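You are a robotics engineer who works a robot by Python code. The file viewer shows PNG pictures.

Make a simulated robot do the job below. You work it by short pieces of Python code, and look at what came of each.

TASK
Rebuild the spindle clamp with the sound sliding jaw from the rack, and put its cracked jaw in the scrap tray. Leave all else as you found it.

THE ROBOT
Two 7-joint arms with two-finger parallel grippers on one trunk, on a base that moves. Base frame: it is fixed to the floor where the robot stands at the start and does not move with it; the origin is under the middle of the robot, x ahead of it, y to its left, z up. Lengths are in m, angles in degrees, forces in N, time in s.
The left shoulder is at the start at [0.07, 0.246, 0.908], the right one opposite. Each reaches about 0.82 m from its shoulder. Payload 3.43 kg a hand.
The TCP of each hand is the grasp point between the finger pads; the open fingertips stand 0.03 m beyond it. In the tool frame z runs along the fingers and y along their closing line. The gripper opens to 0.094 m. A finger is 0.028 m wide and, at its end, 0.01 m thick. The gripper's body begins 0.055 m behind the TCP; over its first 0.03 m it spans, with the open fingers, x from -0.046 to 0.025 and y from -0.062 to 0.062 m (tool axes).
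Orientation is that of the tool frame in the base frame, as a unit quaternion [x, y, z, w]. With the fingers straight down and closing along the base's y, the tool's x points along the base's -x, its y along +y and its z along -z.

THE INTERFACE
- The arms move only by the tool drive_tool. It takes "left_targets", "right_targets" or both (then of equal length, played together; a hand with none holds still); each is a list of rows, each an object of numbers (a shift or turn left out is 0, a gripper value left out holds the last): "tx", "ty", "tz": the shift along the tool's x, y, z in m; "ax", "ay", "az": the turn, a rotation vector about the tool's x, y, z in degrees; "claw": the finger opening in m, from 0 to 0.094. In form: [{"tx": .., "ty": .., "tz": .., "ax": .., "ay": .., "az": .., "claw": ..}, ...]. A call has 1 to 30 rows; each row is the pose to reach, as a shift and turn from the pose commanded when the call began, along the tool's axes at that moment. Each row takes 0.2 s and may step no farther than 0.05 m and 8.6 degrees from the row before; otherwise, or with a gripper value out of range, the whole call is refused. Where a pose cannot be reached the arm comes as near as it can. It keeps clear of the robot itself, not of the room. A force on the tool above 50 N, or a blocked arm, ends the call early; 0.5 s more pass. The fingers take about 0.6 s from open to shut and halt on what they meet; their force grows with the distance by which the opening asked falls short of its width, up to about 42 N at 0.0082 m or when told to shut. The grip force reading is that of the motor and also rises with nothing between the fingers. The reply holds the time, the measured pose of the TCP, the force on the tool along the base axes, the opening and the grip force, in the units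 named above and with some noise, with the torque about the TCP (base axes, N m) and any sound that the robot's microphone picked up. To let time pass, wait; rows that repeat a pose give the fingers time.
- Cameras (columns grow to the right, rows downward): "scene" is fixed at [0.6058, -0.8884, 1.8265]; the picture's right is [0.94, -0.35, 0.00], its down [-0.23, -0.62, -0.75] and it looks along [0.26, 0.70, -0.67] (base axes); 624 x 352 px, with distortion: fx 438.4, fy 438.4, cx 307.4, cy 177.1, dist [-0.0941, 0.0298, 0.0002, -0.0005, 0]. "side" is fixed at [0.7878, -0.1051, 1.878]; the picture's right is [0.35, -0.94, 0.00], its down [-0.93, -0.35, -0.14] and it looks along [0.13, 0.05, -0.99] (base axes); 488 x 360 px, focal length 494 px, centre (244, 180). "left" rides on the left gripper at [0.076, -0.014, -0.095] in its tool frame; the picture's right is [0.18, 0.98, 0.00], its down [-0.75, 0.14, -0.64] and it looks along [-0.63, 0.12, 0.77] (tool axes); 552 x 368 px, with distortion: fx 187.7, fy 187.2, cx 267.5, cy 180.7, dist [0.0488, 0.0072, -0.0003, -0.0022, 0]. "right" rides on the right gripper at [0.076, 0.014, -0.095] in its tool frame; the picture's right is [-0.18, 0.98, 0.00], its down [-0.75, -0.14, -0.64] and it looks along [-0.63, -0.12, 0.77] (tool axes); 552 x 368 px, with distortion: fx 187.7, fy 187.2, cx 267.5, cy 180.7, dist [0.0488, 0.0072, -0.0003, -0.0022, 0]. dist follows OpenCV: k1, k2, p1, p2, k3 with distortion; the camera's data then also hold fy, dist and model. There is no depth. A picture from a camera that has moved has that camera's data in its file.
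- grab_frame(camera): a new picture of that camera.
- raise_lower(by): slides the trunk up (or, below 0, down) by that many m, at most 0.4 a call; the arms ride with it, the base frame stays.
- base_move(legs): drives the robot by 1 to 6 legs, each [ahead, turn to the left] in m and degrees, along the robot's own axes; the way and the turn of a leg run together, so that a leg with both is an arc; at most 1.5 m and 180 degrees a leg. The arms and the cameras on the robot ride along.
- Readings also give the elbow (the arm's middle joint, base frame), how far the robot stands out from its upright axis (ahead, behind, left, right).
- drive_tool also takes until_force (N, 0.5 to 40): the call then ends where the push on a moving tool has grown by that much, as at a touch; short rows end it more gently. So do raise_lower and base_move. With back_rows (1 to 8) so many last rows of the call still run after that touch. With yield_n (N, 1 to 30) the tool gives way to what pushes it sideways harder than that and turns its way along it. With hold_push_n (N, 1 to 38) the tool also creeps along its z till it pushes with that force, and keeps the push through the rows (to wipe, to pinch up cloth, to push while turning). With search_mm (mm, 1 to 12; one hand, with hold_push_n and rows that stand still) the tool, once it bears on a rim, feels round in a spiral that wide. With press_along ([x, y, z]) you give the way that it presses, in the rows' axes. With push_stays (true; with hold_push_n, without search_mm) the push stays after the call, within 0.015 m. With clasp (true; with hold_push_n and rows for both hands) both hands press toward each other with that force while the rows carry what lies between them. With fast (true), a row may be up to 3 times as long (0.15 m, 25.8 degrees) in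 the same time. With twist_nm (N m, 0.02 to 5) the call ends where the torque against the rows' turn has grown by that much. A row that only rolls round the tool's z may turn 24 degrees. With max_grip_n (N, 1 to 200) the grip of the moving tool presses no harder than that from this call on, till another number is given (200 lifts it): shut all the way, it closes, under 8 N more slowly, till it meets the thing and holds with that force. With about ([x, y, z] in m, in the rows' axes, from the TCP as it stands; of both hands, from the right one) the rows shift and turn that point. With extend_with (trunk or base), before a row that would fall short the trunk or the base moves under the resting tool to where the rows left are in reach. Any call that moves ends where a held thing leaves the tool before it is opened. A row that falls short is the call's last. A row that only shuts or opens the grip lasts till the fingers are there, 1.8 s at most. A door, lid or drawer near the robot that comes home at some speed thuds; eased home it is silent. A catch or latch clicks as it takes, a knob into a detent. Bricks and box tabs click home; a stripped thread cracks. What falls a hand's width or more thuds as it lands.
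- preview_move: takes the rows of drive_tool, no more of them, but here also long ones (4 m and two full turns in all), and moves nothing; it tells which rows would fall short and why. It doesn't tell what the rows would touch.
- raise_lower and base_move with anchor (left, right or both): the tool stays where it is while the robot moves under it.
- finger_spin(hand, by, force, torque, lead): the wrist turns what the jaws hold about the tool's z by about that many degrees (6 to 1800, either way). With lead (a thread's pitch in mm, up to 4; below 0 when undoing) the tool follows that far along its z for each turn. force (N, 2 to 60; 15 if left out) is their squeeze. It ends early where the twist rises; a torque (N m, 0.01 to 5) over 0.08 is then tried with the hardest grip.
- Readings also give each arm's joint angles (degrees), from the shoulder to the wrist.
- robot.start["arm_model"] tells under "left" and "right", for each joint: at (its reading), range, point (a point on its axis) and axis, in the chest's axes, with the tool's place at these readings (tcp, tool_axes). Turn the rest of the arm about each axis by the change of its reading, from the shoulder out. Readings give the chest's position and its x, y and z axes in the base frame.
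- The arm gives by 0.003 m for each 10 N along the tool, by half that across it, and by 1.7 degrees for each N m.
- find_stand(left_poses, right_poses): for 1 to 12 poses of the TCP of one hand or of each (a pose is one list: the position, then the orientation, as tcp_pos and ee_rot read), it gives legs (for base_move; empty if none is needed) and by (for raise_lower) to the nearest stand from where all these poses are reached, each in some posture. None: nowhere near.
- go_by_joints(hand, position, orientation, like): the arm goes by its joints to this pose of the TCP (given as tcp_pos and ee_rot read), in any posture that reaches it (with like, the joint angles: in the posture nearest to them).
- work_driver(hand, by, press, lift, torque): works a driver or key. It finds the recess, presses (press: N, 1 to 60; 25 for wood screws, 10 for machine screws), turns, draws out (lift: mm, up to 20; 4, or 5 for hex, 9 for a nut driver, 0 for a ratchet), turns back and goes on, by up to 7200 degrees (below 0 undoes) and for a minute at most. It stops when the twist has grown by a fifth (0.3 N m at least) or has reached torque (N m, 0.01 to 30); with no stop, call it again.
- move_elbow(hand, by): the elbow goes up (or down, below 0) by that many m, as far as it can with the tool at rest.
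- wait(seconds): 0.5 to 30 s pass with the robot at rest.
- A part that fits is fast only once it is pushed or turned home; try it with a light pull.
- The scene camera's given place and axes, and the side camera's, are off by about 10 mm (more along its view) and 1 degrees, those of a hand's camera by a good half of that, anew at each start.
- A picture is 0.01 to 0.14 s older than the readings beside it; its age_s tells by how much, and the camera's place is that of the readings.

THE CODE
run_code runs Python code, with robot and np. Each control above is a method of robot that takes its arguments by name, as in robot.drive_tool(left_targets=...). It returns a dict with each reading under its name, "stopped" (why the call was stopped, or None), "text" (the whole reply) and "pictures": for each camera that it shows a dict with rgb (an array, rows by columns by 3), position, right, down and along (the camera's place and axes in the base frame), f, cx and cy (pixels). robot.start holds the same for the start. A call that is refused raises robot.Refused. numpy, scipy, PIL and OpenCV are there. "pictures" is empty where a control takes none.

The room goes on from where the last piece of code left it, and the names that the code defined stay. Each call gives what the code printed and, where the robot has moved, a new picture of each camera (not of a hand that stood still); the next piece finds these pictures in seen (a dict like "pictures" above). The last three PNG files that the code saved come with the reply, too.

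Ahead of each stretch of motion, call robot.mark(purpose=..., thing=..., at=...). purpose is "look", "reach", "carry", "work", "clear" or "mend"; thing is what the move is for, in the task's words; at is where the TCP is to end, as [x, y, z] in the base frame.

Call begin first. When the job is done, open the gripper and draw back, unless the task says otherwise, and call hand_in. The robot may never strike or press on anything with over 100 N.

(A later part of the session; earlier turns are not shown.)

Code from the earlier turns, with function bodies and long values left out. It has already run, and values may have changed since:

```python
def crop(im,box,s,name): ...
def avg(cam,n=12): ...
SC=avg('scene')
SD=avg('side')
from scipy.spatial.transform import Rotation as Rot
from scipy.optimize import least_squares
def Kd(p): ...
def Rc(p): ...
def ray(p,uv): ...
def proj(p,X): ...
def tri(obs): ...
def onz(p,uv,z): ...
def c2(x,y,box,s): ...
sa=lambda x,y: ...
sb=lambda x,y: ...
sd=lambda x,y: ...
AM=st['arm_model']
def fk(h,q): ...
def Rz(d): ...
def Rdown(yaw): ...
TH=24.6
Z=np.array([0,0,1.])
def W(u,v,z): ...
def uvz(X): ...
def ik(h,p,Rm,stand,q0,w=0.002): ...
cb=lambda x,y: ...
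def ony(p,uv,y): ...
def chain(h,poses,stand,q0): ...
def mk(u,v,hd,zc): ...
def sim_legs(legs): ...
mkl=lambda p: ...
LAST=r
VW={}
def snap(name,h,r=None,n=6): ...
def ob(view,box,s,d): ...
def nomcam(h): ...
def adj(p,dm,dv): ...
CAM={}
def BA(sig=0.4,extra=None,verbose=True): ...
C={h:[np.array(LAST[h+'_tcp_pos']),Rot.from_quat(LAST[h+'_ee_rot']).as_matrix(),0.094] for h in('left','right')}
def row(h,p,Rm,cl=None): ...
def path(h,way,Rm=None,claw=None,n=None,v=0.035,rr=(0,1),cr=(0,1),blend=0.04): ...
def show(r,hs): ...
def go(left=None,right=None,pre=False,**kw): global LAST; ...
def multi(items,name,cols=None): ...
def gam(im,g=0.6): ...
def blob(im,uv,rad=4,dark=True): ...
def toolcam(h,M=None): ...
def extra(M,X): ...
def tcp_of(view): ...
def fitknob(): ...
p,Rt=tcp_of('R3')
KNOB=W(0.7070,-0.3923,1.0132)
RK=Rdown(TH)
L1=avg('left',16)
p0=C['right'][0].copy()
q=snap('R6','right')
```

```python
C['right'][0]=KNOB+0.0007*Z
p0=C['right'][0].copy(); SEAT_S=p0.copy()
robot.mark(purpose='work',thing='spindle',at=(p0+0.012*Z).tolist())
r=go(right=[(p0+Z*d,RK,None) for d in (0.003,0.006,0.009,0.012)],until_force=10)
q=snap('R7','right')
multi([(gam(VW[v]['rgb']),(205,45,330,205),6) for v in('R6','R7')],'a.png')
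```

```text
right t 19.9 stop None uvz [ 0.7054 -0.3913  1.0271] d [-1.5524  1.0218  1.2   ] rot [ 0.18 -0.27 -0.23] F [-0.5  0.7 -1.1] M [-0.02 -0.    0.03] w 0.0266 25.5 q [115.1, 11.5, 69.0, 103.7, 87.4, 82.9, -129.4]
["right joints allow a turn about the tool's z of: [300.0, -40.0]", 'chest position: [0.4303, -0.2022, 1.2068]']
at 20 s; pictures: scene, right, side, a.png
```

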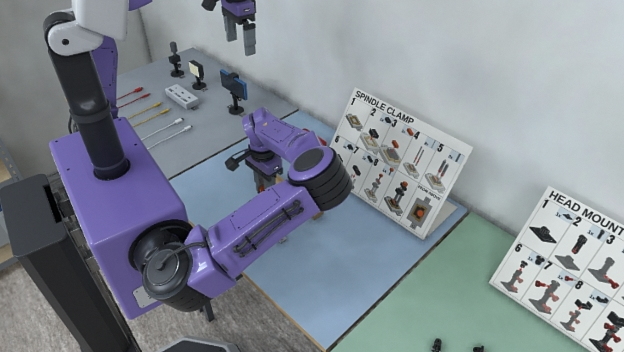

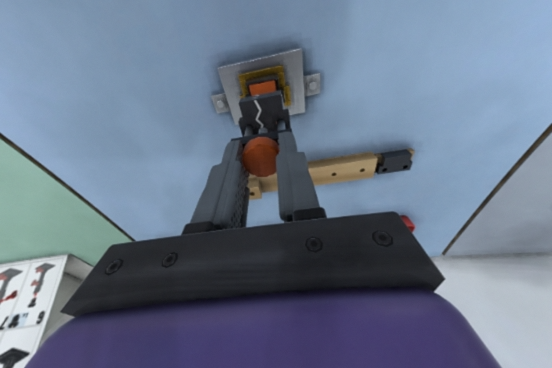

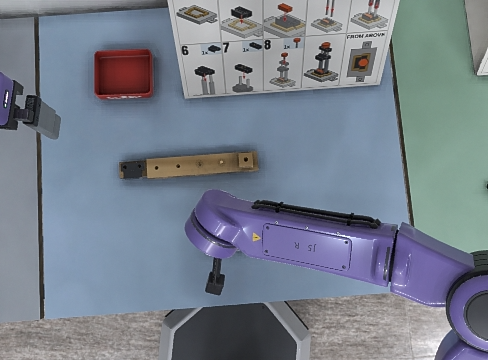

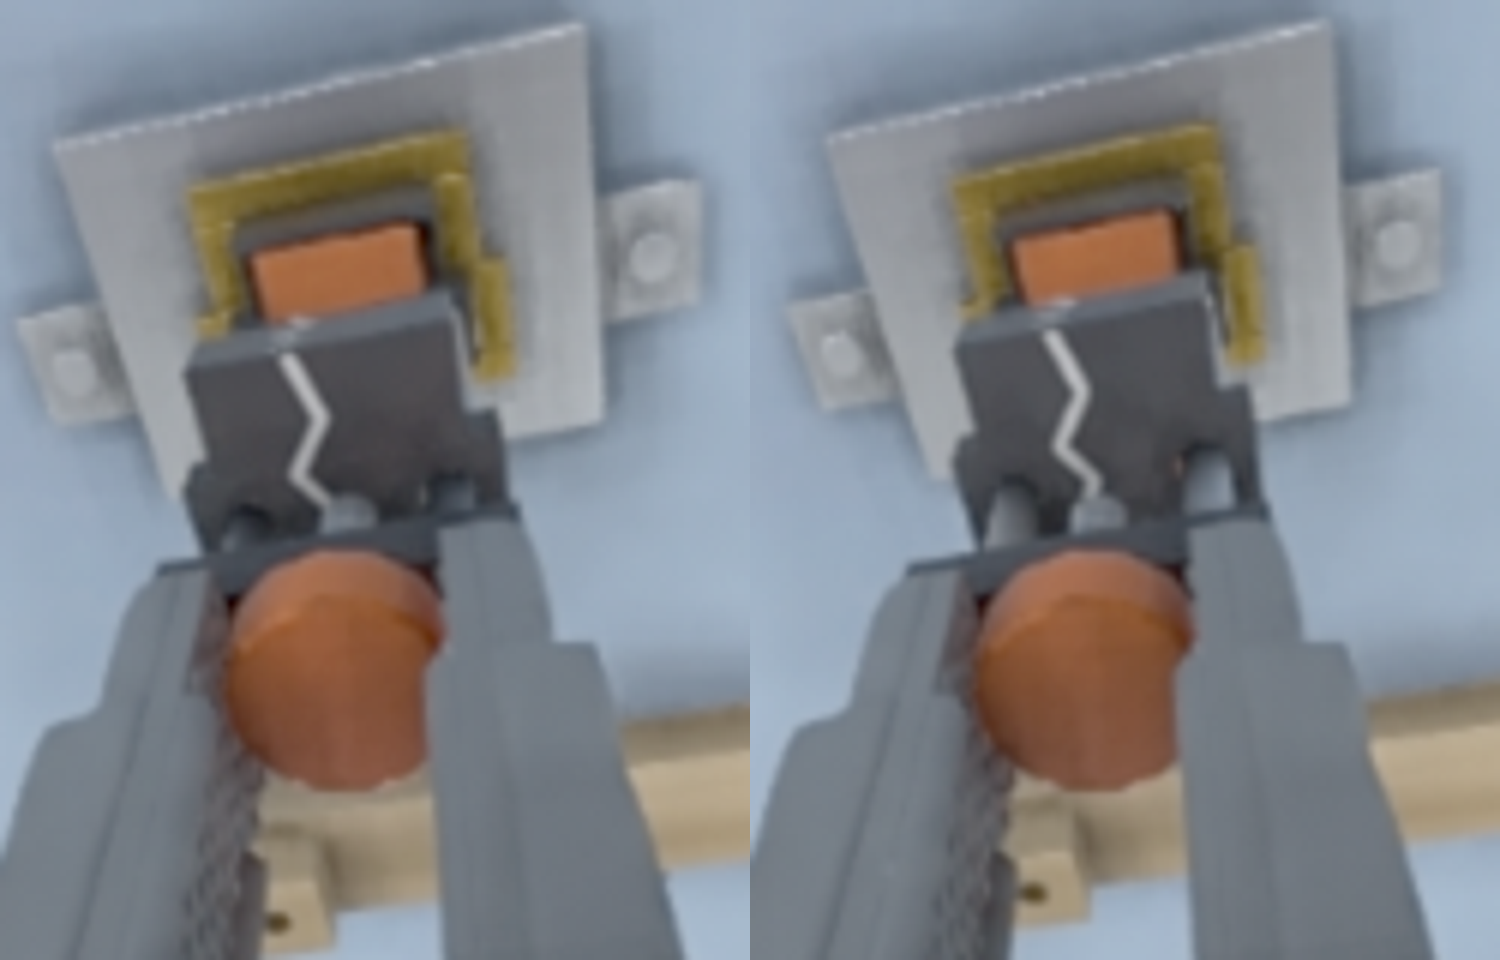

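```python
p,Rt=tcp_of('L1'); print(uvz(p),uvz(C['left'][0]))
RJ=Rdown(TH-90)
PARK=W(0.635,-0.575,1.062)
pr=path('right',[SEAT_S+0.075*Z,PARK],RK,n=10,blend=0.03)
JA=W(0.6985,-0.392,1.045)
pl=path('left',[W(0.6985,-0.37,1.13),JA],RJ,claw=0.056,n=17,blend=0.08,rr=(0,0.9))
pr=pr+[pr[-1]]*(len(pl)-len(pr))
for a,b in zip(pl,pr): print(uvz(a[0]),uvz(b[0]),round(np.linalg.norm(a[0]-b[0]),3))
go(left=pl,right=pr,pre=True)
for v in('R2','R3'):
    c=dict(CAM[v]); c['position']=c['position']+PARK-tcp_of(v)[0]; print(proj(c,[W(.706,-.392,.98),W(.706,-.392,.945),W(.706,-.392,1.01)]))
```

```text
[ 0.8422 -0.1552  1.3196] [ 0.8417 -0.1543  1.3205]
[ 0.8355 -0.1636  1.3123] [ 0.707  -0.3923  1.0418] 0.377
[ 0.8277 -0.1754  1.3019] [ 0.7069 -0.3925  1.0636] 0.344
[ 0.8184 -0.1894  1.2895] [ 0.7018 -0.4054  1.084 ] 0.32
[ 0.8079 -0.2052  1.2756] [ 0.6912 -0.4323  1.083 ] 0.32
[ 0.7965 -0.2224  1.2603] [ 0.6801 -0.4607  1.0788] 0.321
[ 0.7842 -0.2409  1.244 ] [ 0.6689 -0.489   1.0747] 0.322
[ 0.7714 -0.2601  1.227 ] [ 0.6582 -0.516   1.0707] 0.32
[ 0.7583 -0.2799  1.2096] [ 0.6487 -0.5402  1.0671] 0.316
[ 0.7451 -0.2998  1.192 ] [ 0.6408 -0.5604  1.0642] 0.308
[ 0.732  -0.3196  1.1744] [ 0.635 -0.575  1.062] 0.295
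[ 0.72   -0.3383  1.1563] [ 0.635 -0.575  1.062] 0.269
[ 0.7099 -0.355   1.137 ] [ 0.635 -0.575  1.062] 0.244
[ 0.7026 -0.3688  1.1165] [ 0.635 -0.575  1.062] 0.224
[ 0.6988 -0.3785  1.0955] [ 0.635 -0.575  1.062] 0.209
[ 0.6985 -0.3841  1.0755] [ 0.635 -0.575  1.062] 0.202
[ 0.6985 -0.3885  1.0585] [ 0.635 -0.575  1.062] 0.197
[ 0.6985 -0.392   1.045 ] [ 0.635 -0.575  1.062] 0.194
left hand would fall short: row 4, 5, 6, 7, 8, 9, 10, 11, 12, 13, 14, 15, 16, 17 (row 4: the arm would meet the robot's body; short by 0.012 m and 3.0 degrees; the last pose is in reach with the trunk moved by -0.25 m; with extend_with the robot looks for a place from which the rows are in reach)
[[449.7009 154.863 ]
 [427.1278 139.0825]
 [475.4127 172.4148]]
[[449.878  155.2991]
 [427.3011 139.4909]
 [475.606  172.8904]]
at 20 s; pictures: scene, side
```

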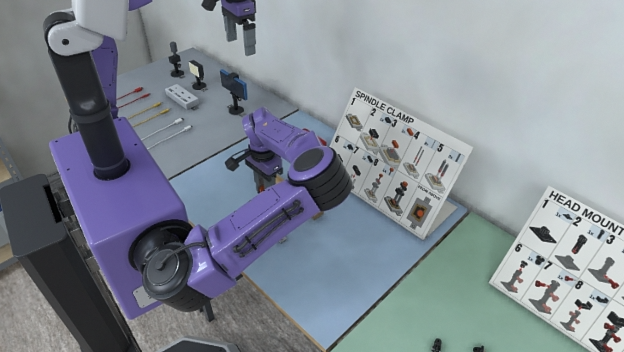

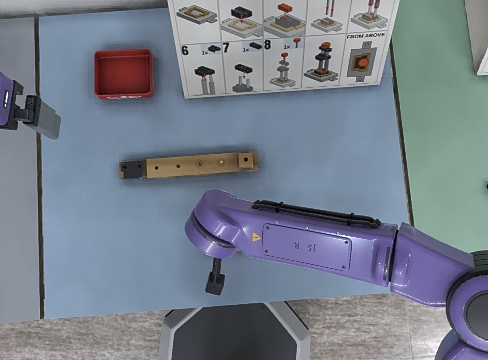

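```python
def pv(h,way,Rm,**k):
    pl=path(h,way,Rm,**k); print([uvz(w).round(3).tolist() for w in way],len(pl),end=' -> '); go(**{h:pl},pre=True)
pv('left',[W(.843,-.205,.92)],RJ)
pv('left',[W(.843,-.2,1.1),W(1.04,-.195,.93)],RJ)
pv('left',[W(.80,-.16,1.12),W(.70,-.2,1.05)],RJ)
pv('left',[W(.80,-.16,1.12),W(.70,-.28,1.05)],RJ)
pv('left',[W(.80,-.16,1.12),JA],RJ)
pv('left',[W(.84,-.16,1.08),JA],RJ)
pv('left',[W(.81,-.2,1.275)],C['left'][1])
print(robot.find_stand(left_poses=[np.r_[p,Rot.from_matrix(RJ).as_quat()].tolist() for p in (JA,JA-0.08*Z,W(.843,-.205,.89),W(1.04,-.195,.9))])['text'])
```

```text
[[0.843, -0.205, 0.92]] 15 -> every row is in reach
[[0.843, -0.2, 1.1], [1.04, -0.195, 0.93]] 18 -> left hand would fall short: row 18 (row 18: the arm is stretched; short by 0.004 m and 1.0 degrees; the last pose is in reach with the trunk moved by -0.05 m; with extend_with the robot looks for a place from which the rows are in reach)
[[0.8, -0.16, 1.12], [0.7, -0.2, 1.05]] 14 -> every row is in reach
[[0.8, -0.16, 1.12], [0.7, -0.28, 1.05]] 14 -> every row is in reach
[[0.8, -0.16, 1.12], [0.699, -0.392, 1.045]] 17 -> left hand would fall short: row 14, 15, 16, 17 (row 14: the arm would meet the other arm; short by 0.026 m and 5.0 degrees; the last pose is in reach with the trunk moved by -0.25 m; with extend_with the robot looks for a place from which the rows are in reach)
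[[0.84, -0.16, 1.08], [0.699, -0.392, 1.045]] 18 -> left hand would fall short: row 15, 16, 17, 18 (row 15: the arm would meet the other arm; short by 0.029 m and 5.0 degrees; the last pose is in reach with the trunk moved by -0.25 m; with extend_with the robot looks for a place from which the rows are in reach)
[[0.81, -0.2, 1.275]] 3 -> every row is in reach
legs: [[0.15, 0.0]]
by: 0.0
at 20 s; pictures: scene, side
```

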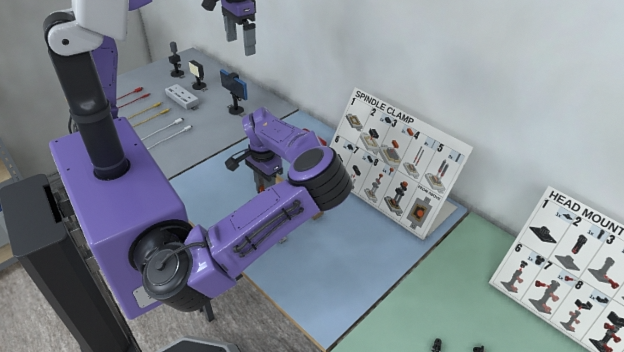

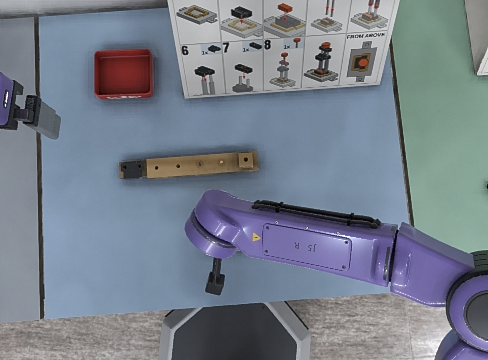

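```python
PARK=W(0.64,-0.585,1.062)
pr=path('right',[SEAT_S+0.08*Z,PARK],RK,n=11,blend=0.03)
pl=path('left',[W(.79,-.17,1.11),W(0.6985,-0.385,1.085),JA],RJ,claw=0.056,n=18,blend=0.09,rr=(0,0.9))
pr=pr+[pr[-1]]*(len(pl)-len(pr))
t=robot.preview_move(left_targets=[row('left',*x) for x in pl],right_targets=[row('right',*x) for x in pr])['text']; print(t)
print([uvz(x[0]).round(3).tolist() for x in pr[:5]])
if t.startswith('every row'):
    robot.mark(purpose='carry',thing='bridge with spindle, held aside; left hand to the cracked jaw',at=PARK.tolist())
    r=go(left=pl,right=pr); snap('R8','right'); snap('L2','left')
    crop(gam(VW['L2']['rgb']),(195,30,355,200),7,'a.png')
    crop(gam(VW['R8']['rgb']),(215,60,500,215),5,'b.png')
```

```text
every row is in reach
[[0.707, -0.392, 1.041], [0.707, -0.392, 1.061], [0.705, -0.398, 1.084], [0.697, -0.422, 1.089], [0.687, -0.449, 1.084]]
left t 23.4 stop None uvz [ 0.7665 -0.2192  1.1097] d [ 68.0303 172.814   64.7   ] rot [-0.06  0.1  32.41] F [ 0.6 -0.5 -0.8] M [ 0.    0.03 -0.02] w 0.0723 0.0 q [169.7, -20.0, -4.8, 118.7, 43.0, -64.3, -47.3]
right t 23.4 stop None uvz [ 0.6449 -0.5728  1.0649] d [ 4.8687 12.1604  2.9   ] rot [ 0.2  -0.16 -0.  ] F [ 0.  -0.2 -0.9] M [-0.02  0.02  0.  ] w 0.0266 24.9 q [129.8, 50.2, 59.7, 130.8, 83.3, 90.4, -144.8]
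["left hand out of reach, approached as far as the arm can: row 10 (row 10: the arm would meet the robot's body; short by 0.015 m and 3.0 degrees)", "left joints allow a turn about the tool's z of: [120.0, 0.0]", "right joints allow a turn about the tool's z of: [320.0, -20.0]", 'chest position: [0.431, -0.2023, 1.2055]']
at 23 s; pictures: scene, right, left, side, a.png, b.png
```

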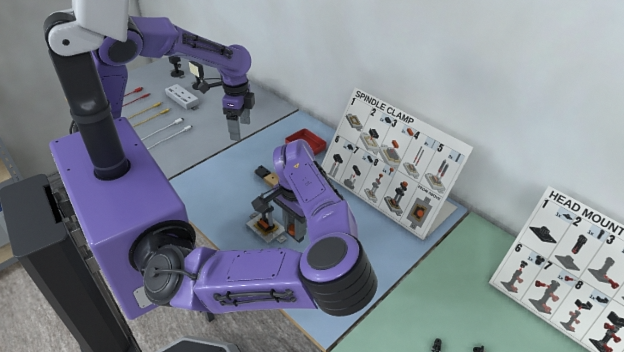

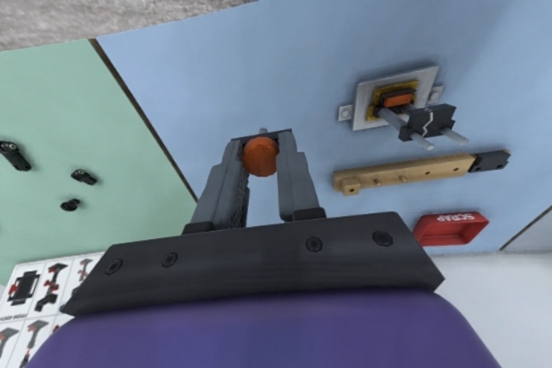

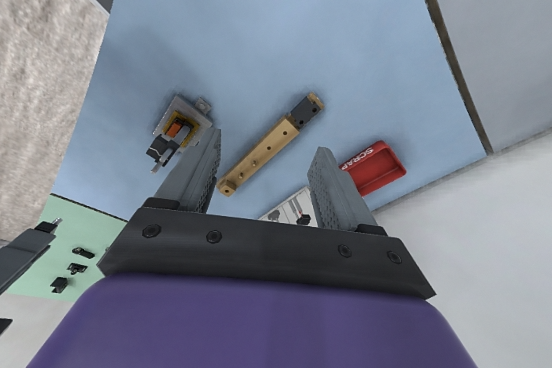

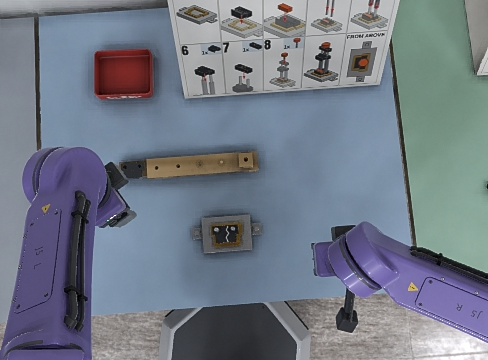

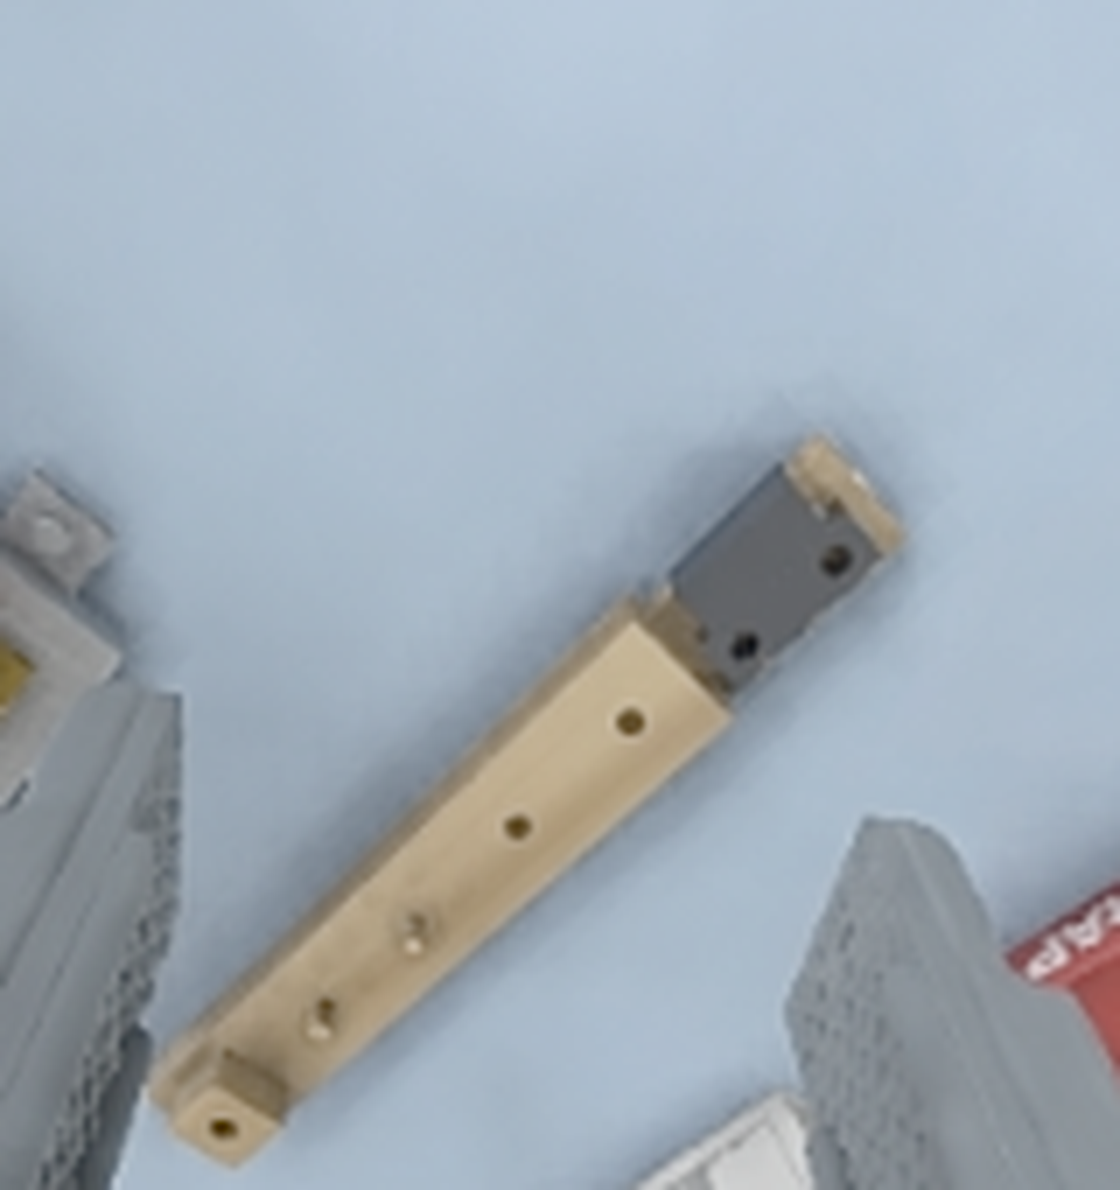

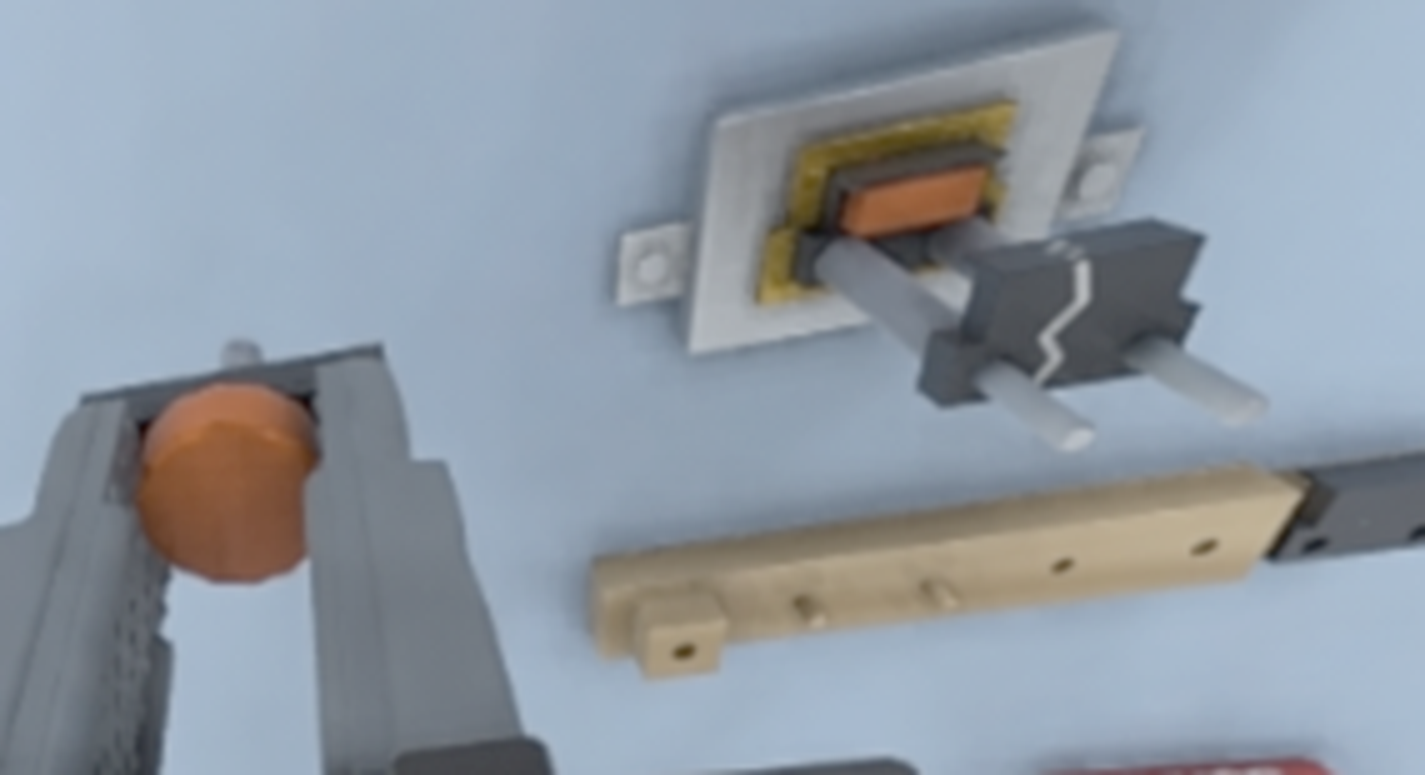

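```python
C['right']=[pr[9][0].copy(),RK.copy(),0.0]; print(uvz(C['right'][0]))
C['left']=[(np.array(LAST['left_tcp_pos'])+VW['L2']['position']-Rot.from_quat(LAST['left_ee_rot']).as_matrix()@nomcam('left')[0])/2,Rot.from_quat(LAST['left_ee_rot']).as_matrix(),0.0723]
print(uvz(C['left'][0]),uvz(pl[9][0]),uvz(pl[8][0]),LAST['left_elbow'])
ch=LAST['chest position']; ST=(ch[0],ch[1],15.0,ch[2])
def wfk(h,q):
    a,b,pts_=fk(h,q); Rh=Rz(ST[2]); o=np.array([ST[0],ST[1],ST[3]]); return o+Rh@a,Rh@b,[o+Rh@p for p in pts_]
def ik3(h,p,Rm,j3,q0):
    rg=np.array(AM[h]['range'])
    def f(q):
        a,b,_=wfk(h,q); return np.r_[(a-p)*10,Rot.from_matrix(b@Rm.T).as_rotvec(),np.radians(q[2]-j3)*0.3]
    s=least_squares(f,np.clip(q0,rg[:,0]+1,rg[:,1]-1),bounds=(rg[:,0],rg[:,1])); return s.x,np.linalg.norm(s.fun)
qn=np.array(LAST['left_joint angles'])
for nm,p in(('JA',JA),('grasp',JA-0.08*Z),('rack',W(.845,-.207,.89)),('tray',W(1.02,-.195,.92))):
    q=np.array([130,20,50,110,-50,-60,0.])
    for j3 in(30,45,60,75):
        q,e=ik3('left',p,RJ,j3,q); print(nm,q.round(0),round(e,4),'elbow',uvz(wfk('left',q)[2][3]))
q=np.array([130,20,50,110,-50,-60,0.]); qJ,e=ik3('left',JA+0.01*Z,RJ,62,q); print(qJ,e)
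for s_ in np.linspace(0,1,9):
    a,b,pp=wfk('left',qn+(qJ-qn)*s_); print(uvz(a),uvz(b[:,2]),uvz(pp[3]))
```

```text
[ 0.6448 -0.5711  1.0643]
[ 0.7665 -0.2194  1.1083] [ 0.7636 -0.2327  1.1043] [ 0.7767 -0.2062  1.1155] [0.5367, -0.0233, 1.4703]
JA [163. -15.  30. 116.  18. -49. -39.] 0.0 elbow [ 0.5071 -0.2359  1.4625]
JA [144.  10.  45. 116. -25. -60.   0.] 0.0 elbow [ 0.6055 -0.1334  1.428 ]
JA [128.  23.  60. 116. -41. -77.  19.] 0.0 elbow [ 0.6578 -0.0841  1.3628]
JA [111.  29.  75. 116. -47. -94.  31.] 0.0 elbow [ 0.6853 -0.062   1.2958]
grasp [148. -14.  30. 115.  -1. -36. -30.] 0.0 elbow [ 0.5697 -0.2437  1.4274]
grasp [130.  10.  45. 115. -45. -54.  10.] 0.0 elbow [ 0.6547 -0.1414  1.3742]
grasp [113.  23.  60. 115. -57. -74.  25.] 0.0 elbow [ 0.6893 -0.0897  1.3009]
grasp [ 97.  29.  75. 115. -62. -92.  33.] 0.0 elbow [ 0.6997 -0.0648  1.2306]
rack [118.  34.  30.  99. -52. -55. -23.] 0.0 elbow [ 0.6704 -0.0235  1.3005]
rack [109.  44.  45.  99. -62. -67. -15.] 0.0 elbow [0.6642 0.0135 1.2574]
rack [ 98.  50.  60.  99. -67. -77. -11.] 0.0 elbow [0.6563 0.0338 1.2186]
rack [ 86.  53.  75.  99. -71. -86.  -8.] 0.0 elbow [0.648  0.0444 1.1838]
tray [ 97.  13.  30.  35. -12. -80. -52.] 0.0 elbow [ 0.7085 -0.1279  1.2161]
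tray [ 94.  17.  45.  35. -26. -83. -48.] 0.0 elbow [ 0.7082 -0.1147  1.2054]
tray [ 90.  20.  60.  35. -39. -88. -44.] 0.0 elbow [ 0.7071 -0.1049  1.1923]
tray [ 86.  22.  75.  35. -51. -92. -40.] 0.0 elbow [ 0.7054 -0.0988  1.1775]
[127.0488  23.6852  62.     115.608  -39.7007 -79.7542  20.1285] 5.0099080240826726e-11
[ 0.7667 -0.2187  1.1083] [ 0.0003 -0.0026 -1.    ] [ 0.4782 -0.2406  1.4689]
[ 0.7344 -0.2397  1.0693] [-0.1724  0.0647 -0.9829] [ 0.5076 -0.223   1.4671]
[ 0.7054 -0.2589  1.043 ] [-0.2817  0.1398 -0.9493] [ 0.5362 -0.2048  1.4614]
[ 0.683  -0.2781  1.0267] [-0.3281  0.2054 -0.922 ] [ 0.5633 -0.1858  1.4518]
[ 0.6685 -0.2986  1.0184] [-0.3215  0.2447 -0.9148] [ 0.5885 -0.1661  1.4388]
[ 0.6627 -0.3213  1.0168] [-0.2753  0.2451 -0.9296] [ 0.611  -0.1456  1.4227]
[ 0.6656 -0.3458  1.022 ] [-0.2019  0.2009 -0.9586] [ 0.6305 -0.1242  1.404 ]
[ 0.6775 -0.3704  1.0346] [-0.1092  0.1153 -0.9873] [ 0.6463 -0.1021  1.3831]
[ 0.6985 -0.392   1.055 ] [-0. -0. -1.] [ 0.6582 -0.0793  1.3607]
at 23 s; pictures: none, as the robot has not moved
```

```python
robot.mark(purpose='reach',thing='cracked jaw',at=JA.tolist())
r=robot.move_elbow(hand='left',by=-0.14); LAST=r; show(r,['left','right']); print(uvz(r['left_elbow']))
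pl=path('left',[W(0.6985,-0.385,1.085),JA],RJ,claw=0.056,n=9,blend=0.06,rr=(0,0.9))
go(left=pl,pre=True)
```

```text
left t 23.9 stop None uvz [ 0.7666 -0.2188  1.1096] d [0.1388 0.6361 1.292 ] rot [-0.09  0.08 -0.  ] F [-0.5  0.1  0.4] M [-0.01  0.03  0.02] w 0.0723 0.2 q [169.7, -20.0, -4.8, 118.7, 43.1, -64.4, -47.3]
right t 23.9 stop None uvz [ 0.6449 -0.5724  1.065 ] d [ 0.1075 -1.3454  0.6971] rot [ 0.2  -0.16 -0.  ] F [ 1.4  0.4 -0.3] M [ 0.   -0.04 -0.01] w 0.0266 25.1 q [129.8, 50.2, 59.7, 130.8, 83.3, 90.4, -144.8]
['left hand out of reach, approached as far as the arm can: row 1', 'chest position: [0.431, -0.2018, 1.2055]']
[ 0.4783 -0.2446  1.4703]
left hand would fall short: row 1, 2, 3, 4, 5, 6, 7, 8, 9 (row 1: the arm would meet the robot's body; short by 0.016 m and 3.0 degrees; another posture of the arm reaches the last pose; with extend_with the robot looks for a place from which the rows are in reach)
at 24 s; pictures: scene, side
```

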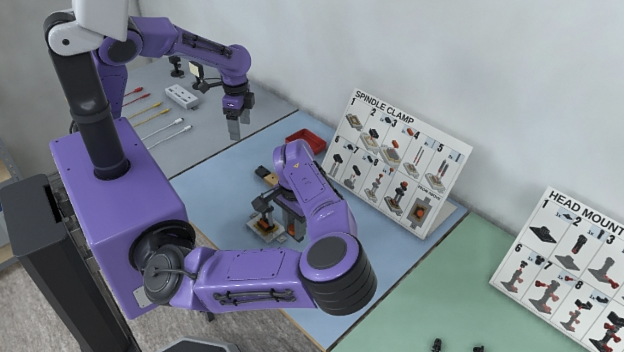

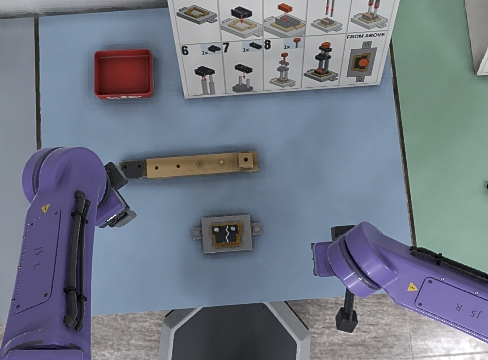

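```python
JB=W(0.6985,-0.388,1.088)
qJ,e=ik3('left',JB,RJ,58,qJ); print(qJ,e)
zs=[]
for s_ in np.linspace(0,1,9):
    a,b,pp=wfk('left',qn+(qJ-qn)*s_); print(uvz(a),uvz(b[:,2])); zs.append(a[2])
assert min(zs)>1.035
robot.mark(purpose='reach',thing='cracked jaw',at=JB.tolist())
r=robot.go_by_joints(hand='left',position=JB.tolist(),orientation=Rot.from_matrix(RJ).as_quat().tolist(),like=qJ.tolist()); LAST=r
C['left']=[JB.copy(),RJ.copy(),0.0723]; show(r,['left','right']); print(uvz(r['left_elbow']))
q=snap('L3','left'); print(uvz(q['position']-RJ@nomcam('left')[0]))
crop(gam(q['rgb']),(195,20,355,200),7,'a.png')
```

```text
[136.6808  22.1491  58.     115.1145 -30.5622 -78.1262  14.0012] 3.6940141516576025e-13
[ 0.7667 -0.2187  1.1083] [ 0.0003 -0.0026 -1.    ]
[ 0.7389 -0.2407  1.0767] [-0.1474  0.047  -0.988 ]
[ 0.714  -0.2613  1.0558] [-0.2441  0.1042 -0.9641]
[ 0.6941 -0.2814  1.0438] [-0.2895  0.1561 -0.9444]
[ 0.6808 -0.3019  1.0391] [-0.2892  0.1894 -0.9384]
[ 0.6745 -0.3235  1.0411] [-0.252   0.1936 -0.9482]
[ 0.6753 -0.3459  1.0497] [-0.1871  0.1625 -0.9688]
[ 0.6834 -0.3681  1.0651] [-0.1017  0.0958 -0.9902]
[ 0.6985 -0.388   1.088 ] [-0. -0. -1.]
left t 27.0 stop None uvz [ 0.6983 -0.3883  1.0876] d [-0.1784 -0.3456 -0.4   ] rot [-0.1  -0.06 -0.2 ] F [ 0.7 -0.6 -0.6] M [ 0.05  0.02 -0.01] w 0.0723 0.0 q [136.3, 22.2, 58.1, 115.1, -31.2, -78.0, 14.1]
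right t 27.0 stop None uvz [ 0.6441 -0.5731  1.0658] d [-0.7634 -2.0465  1.4971] rot [ 0.2  -0.16 -0.  ] F [-0.5  0.2 -0.2] M [-0.    0.01  0.01] w 0.0266 25.4 q [129.7, 50.2, 59.6, 130.8, 83.2, 90.3, -144.7]
['chest position: [0.4291, -0.2024, 1.207]']
[ 0.6299 -0.0844  1.3971]
[ 0.6987 -0.3881  1.0857]
at 27 s; pictures: scene, left, side, a.png
```

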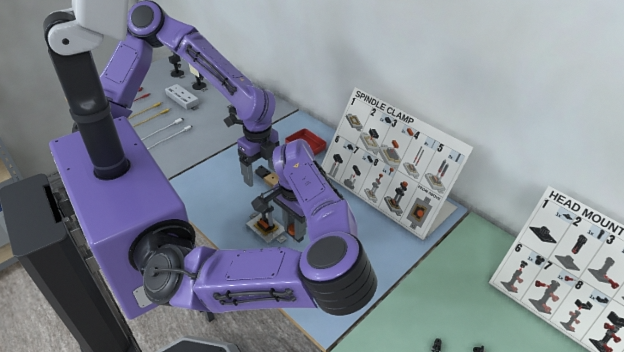

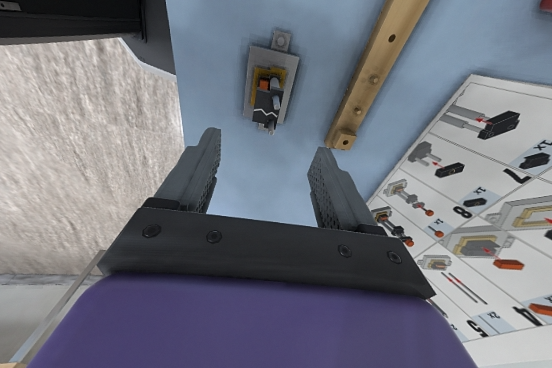

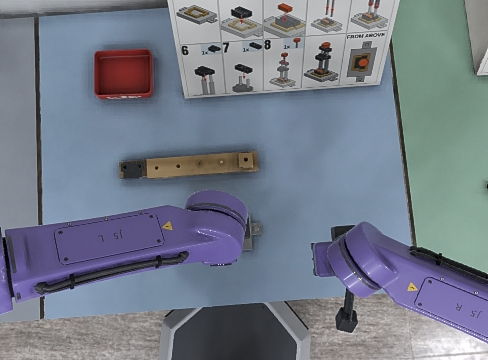

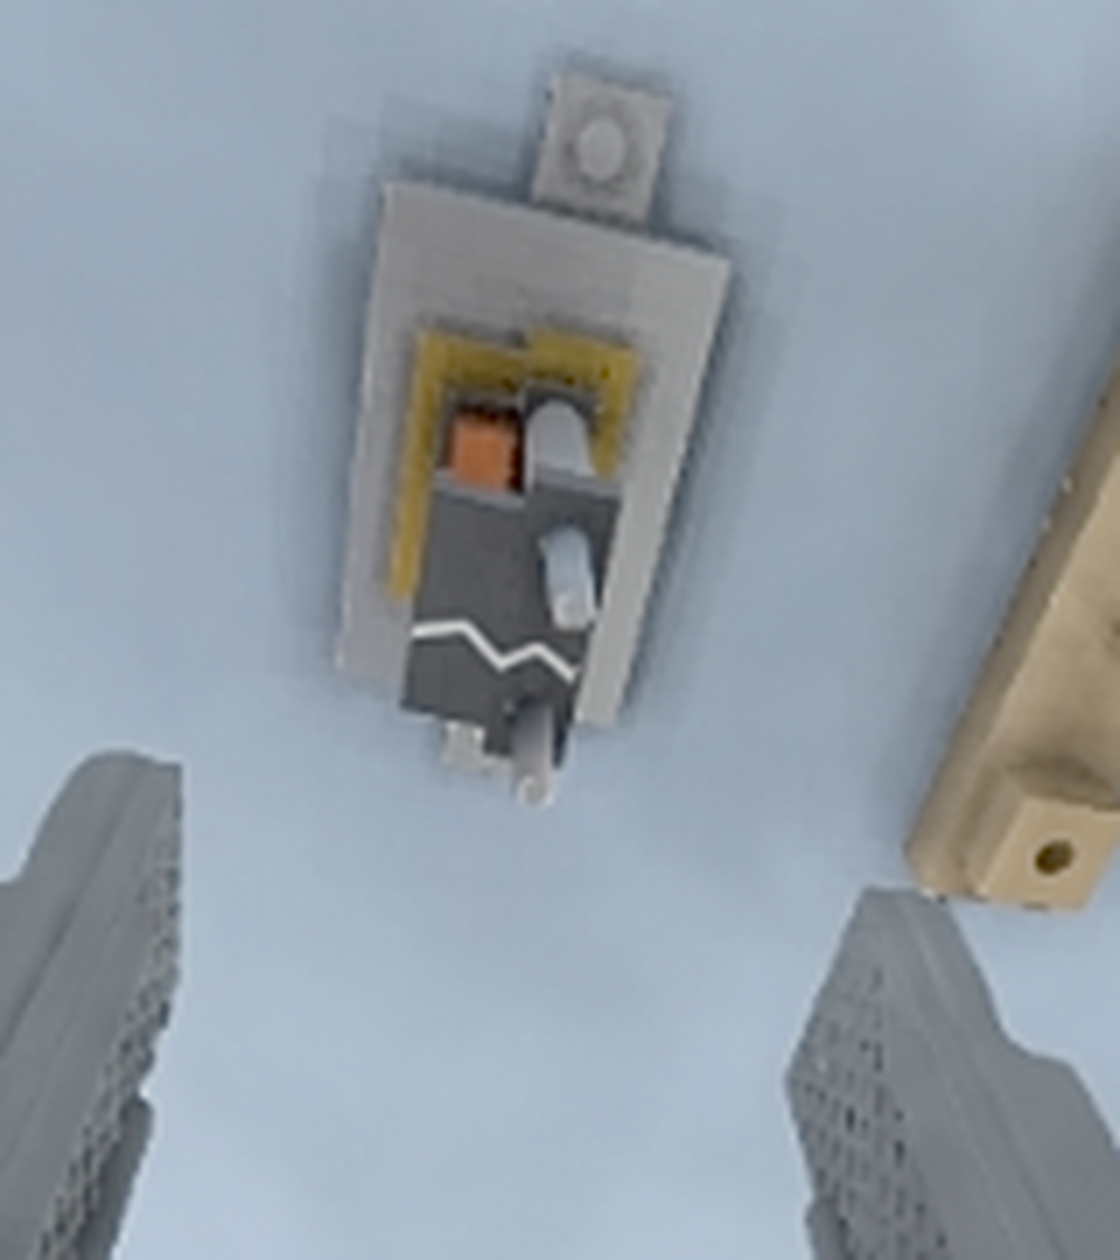

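```python
a=VW['L1']['rgb'];b=VW['L3']['rgb']
multi([(a,(170,115,230,175),10),(a,(305,140,365,200),10),(b,(180,118,240,178),10),(b,(295,137,355,197),10)],'a.png',2)
multi([(gam(VW['L2']['rgb']),(140,85,225,180),10),(gam(VW['L2']['rgb']),(275,85,335,140),14)],'b.png')
crop(gam(VW['R8']['rgb']),(330,55,520,200),8,'c.png')
```

```text
at 27 s; pictures: a.png, b.png, c.png
```

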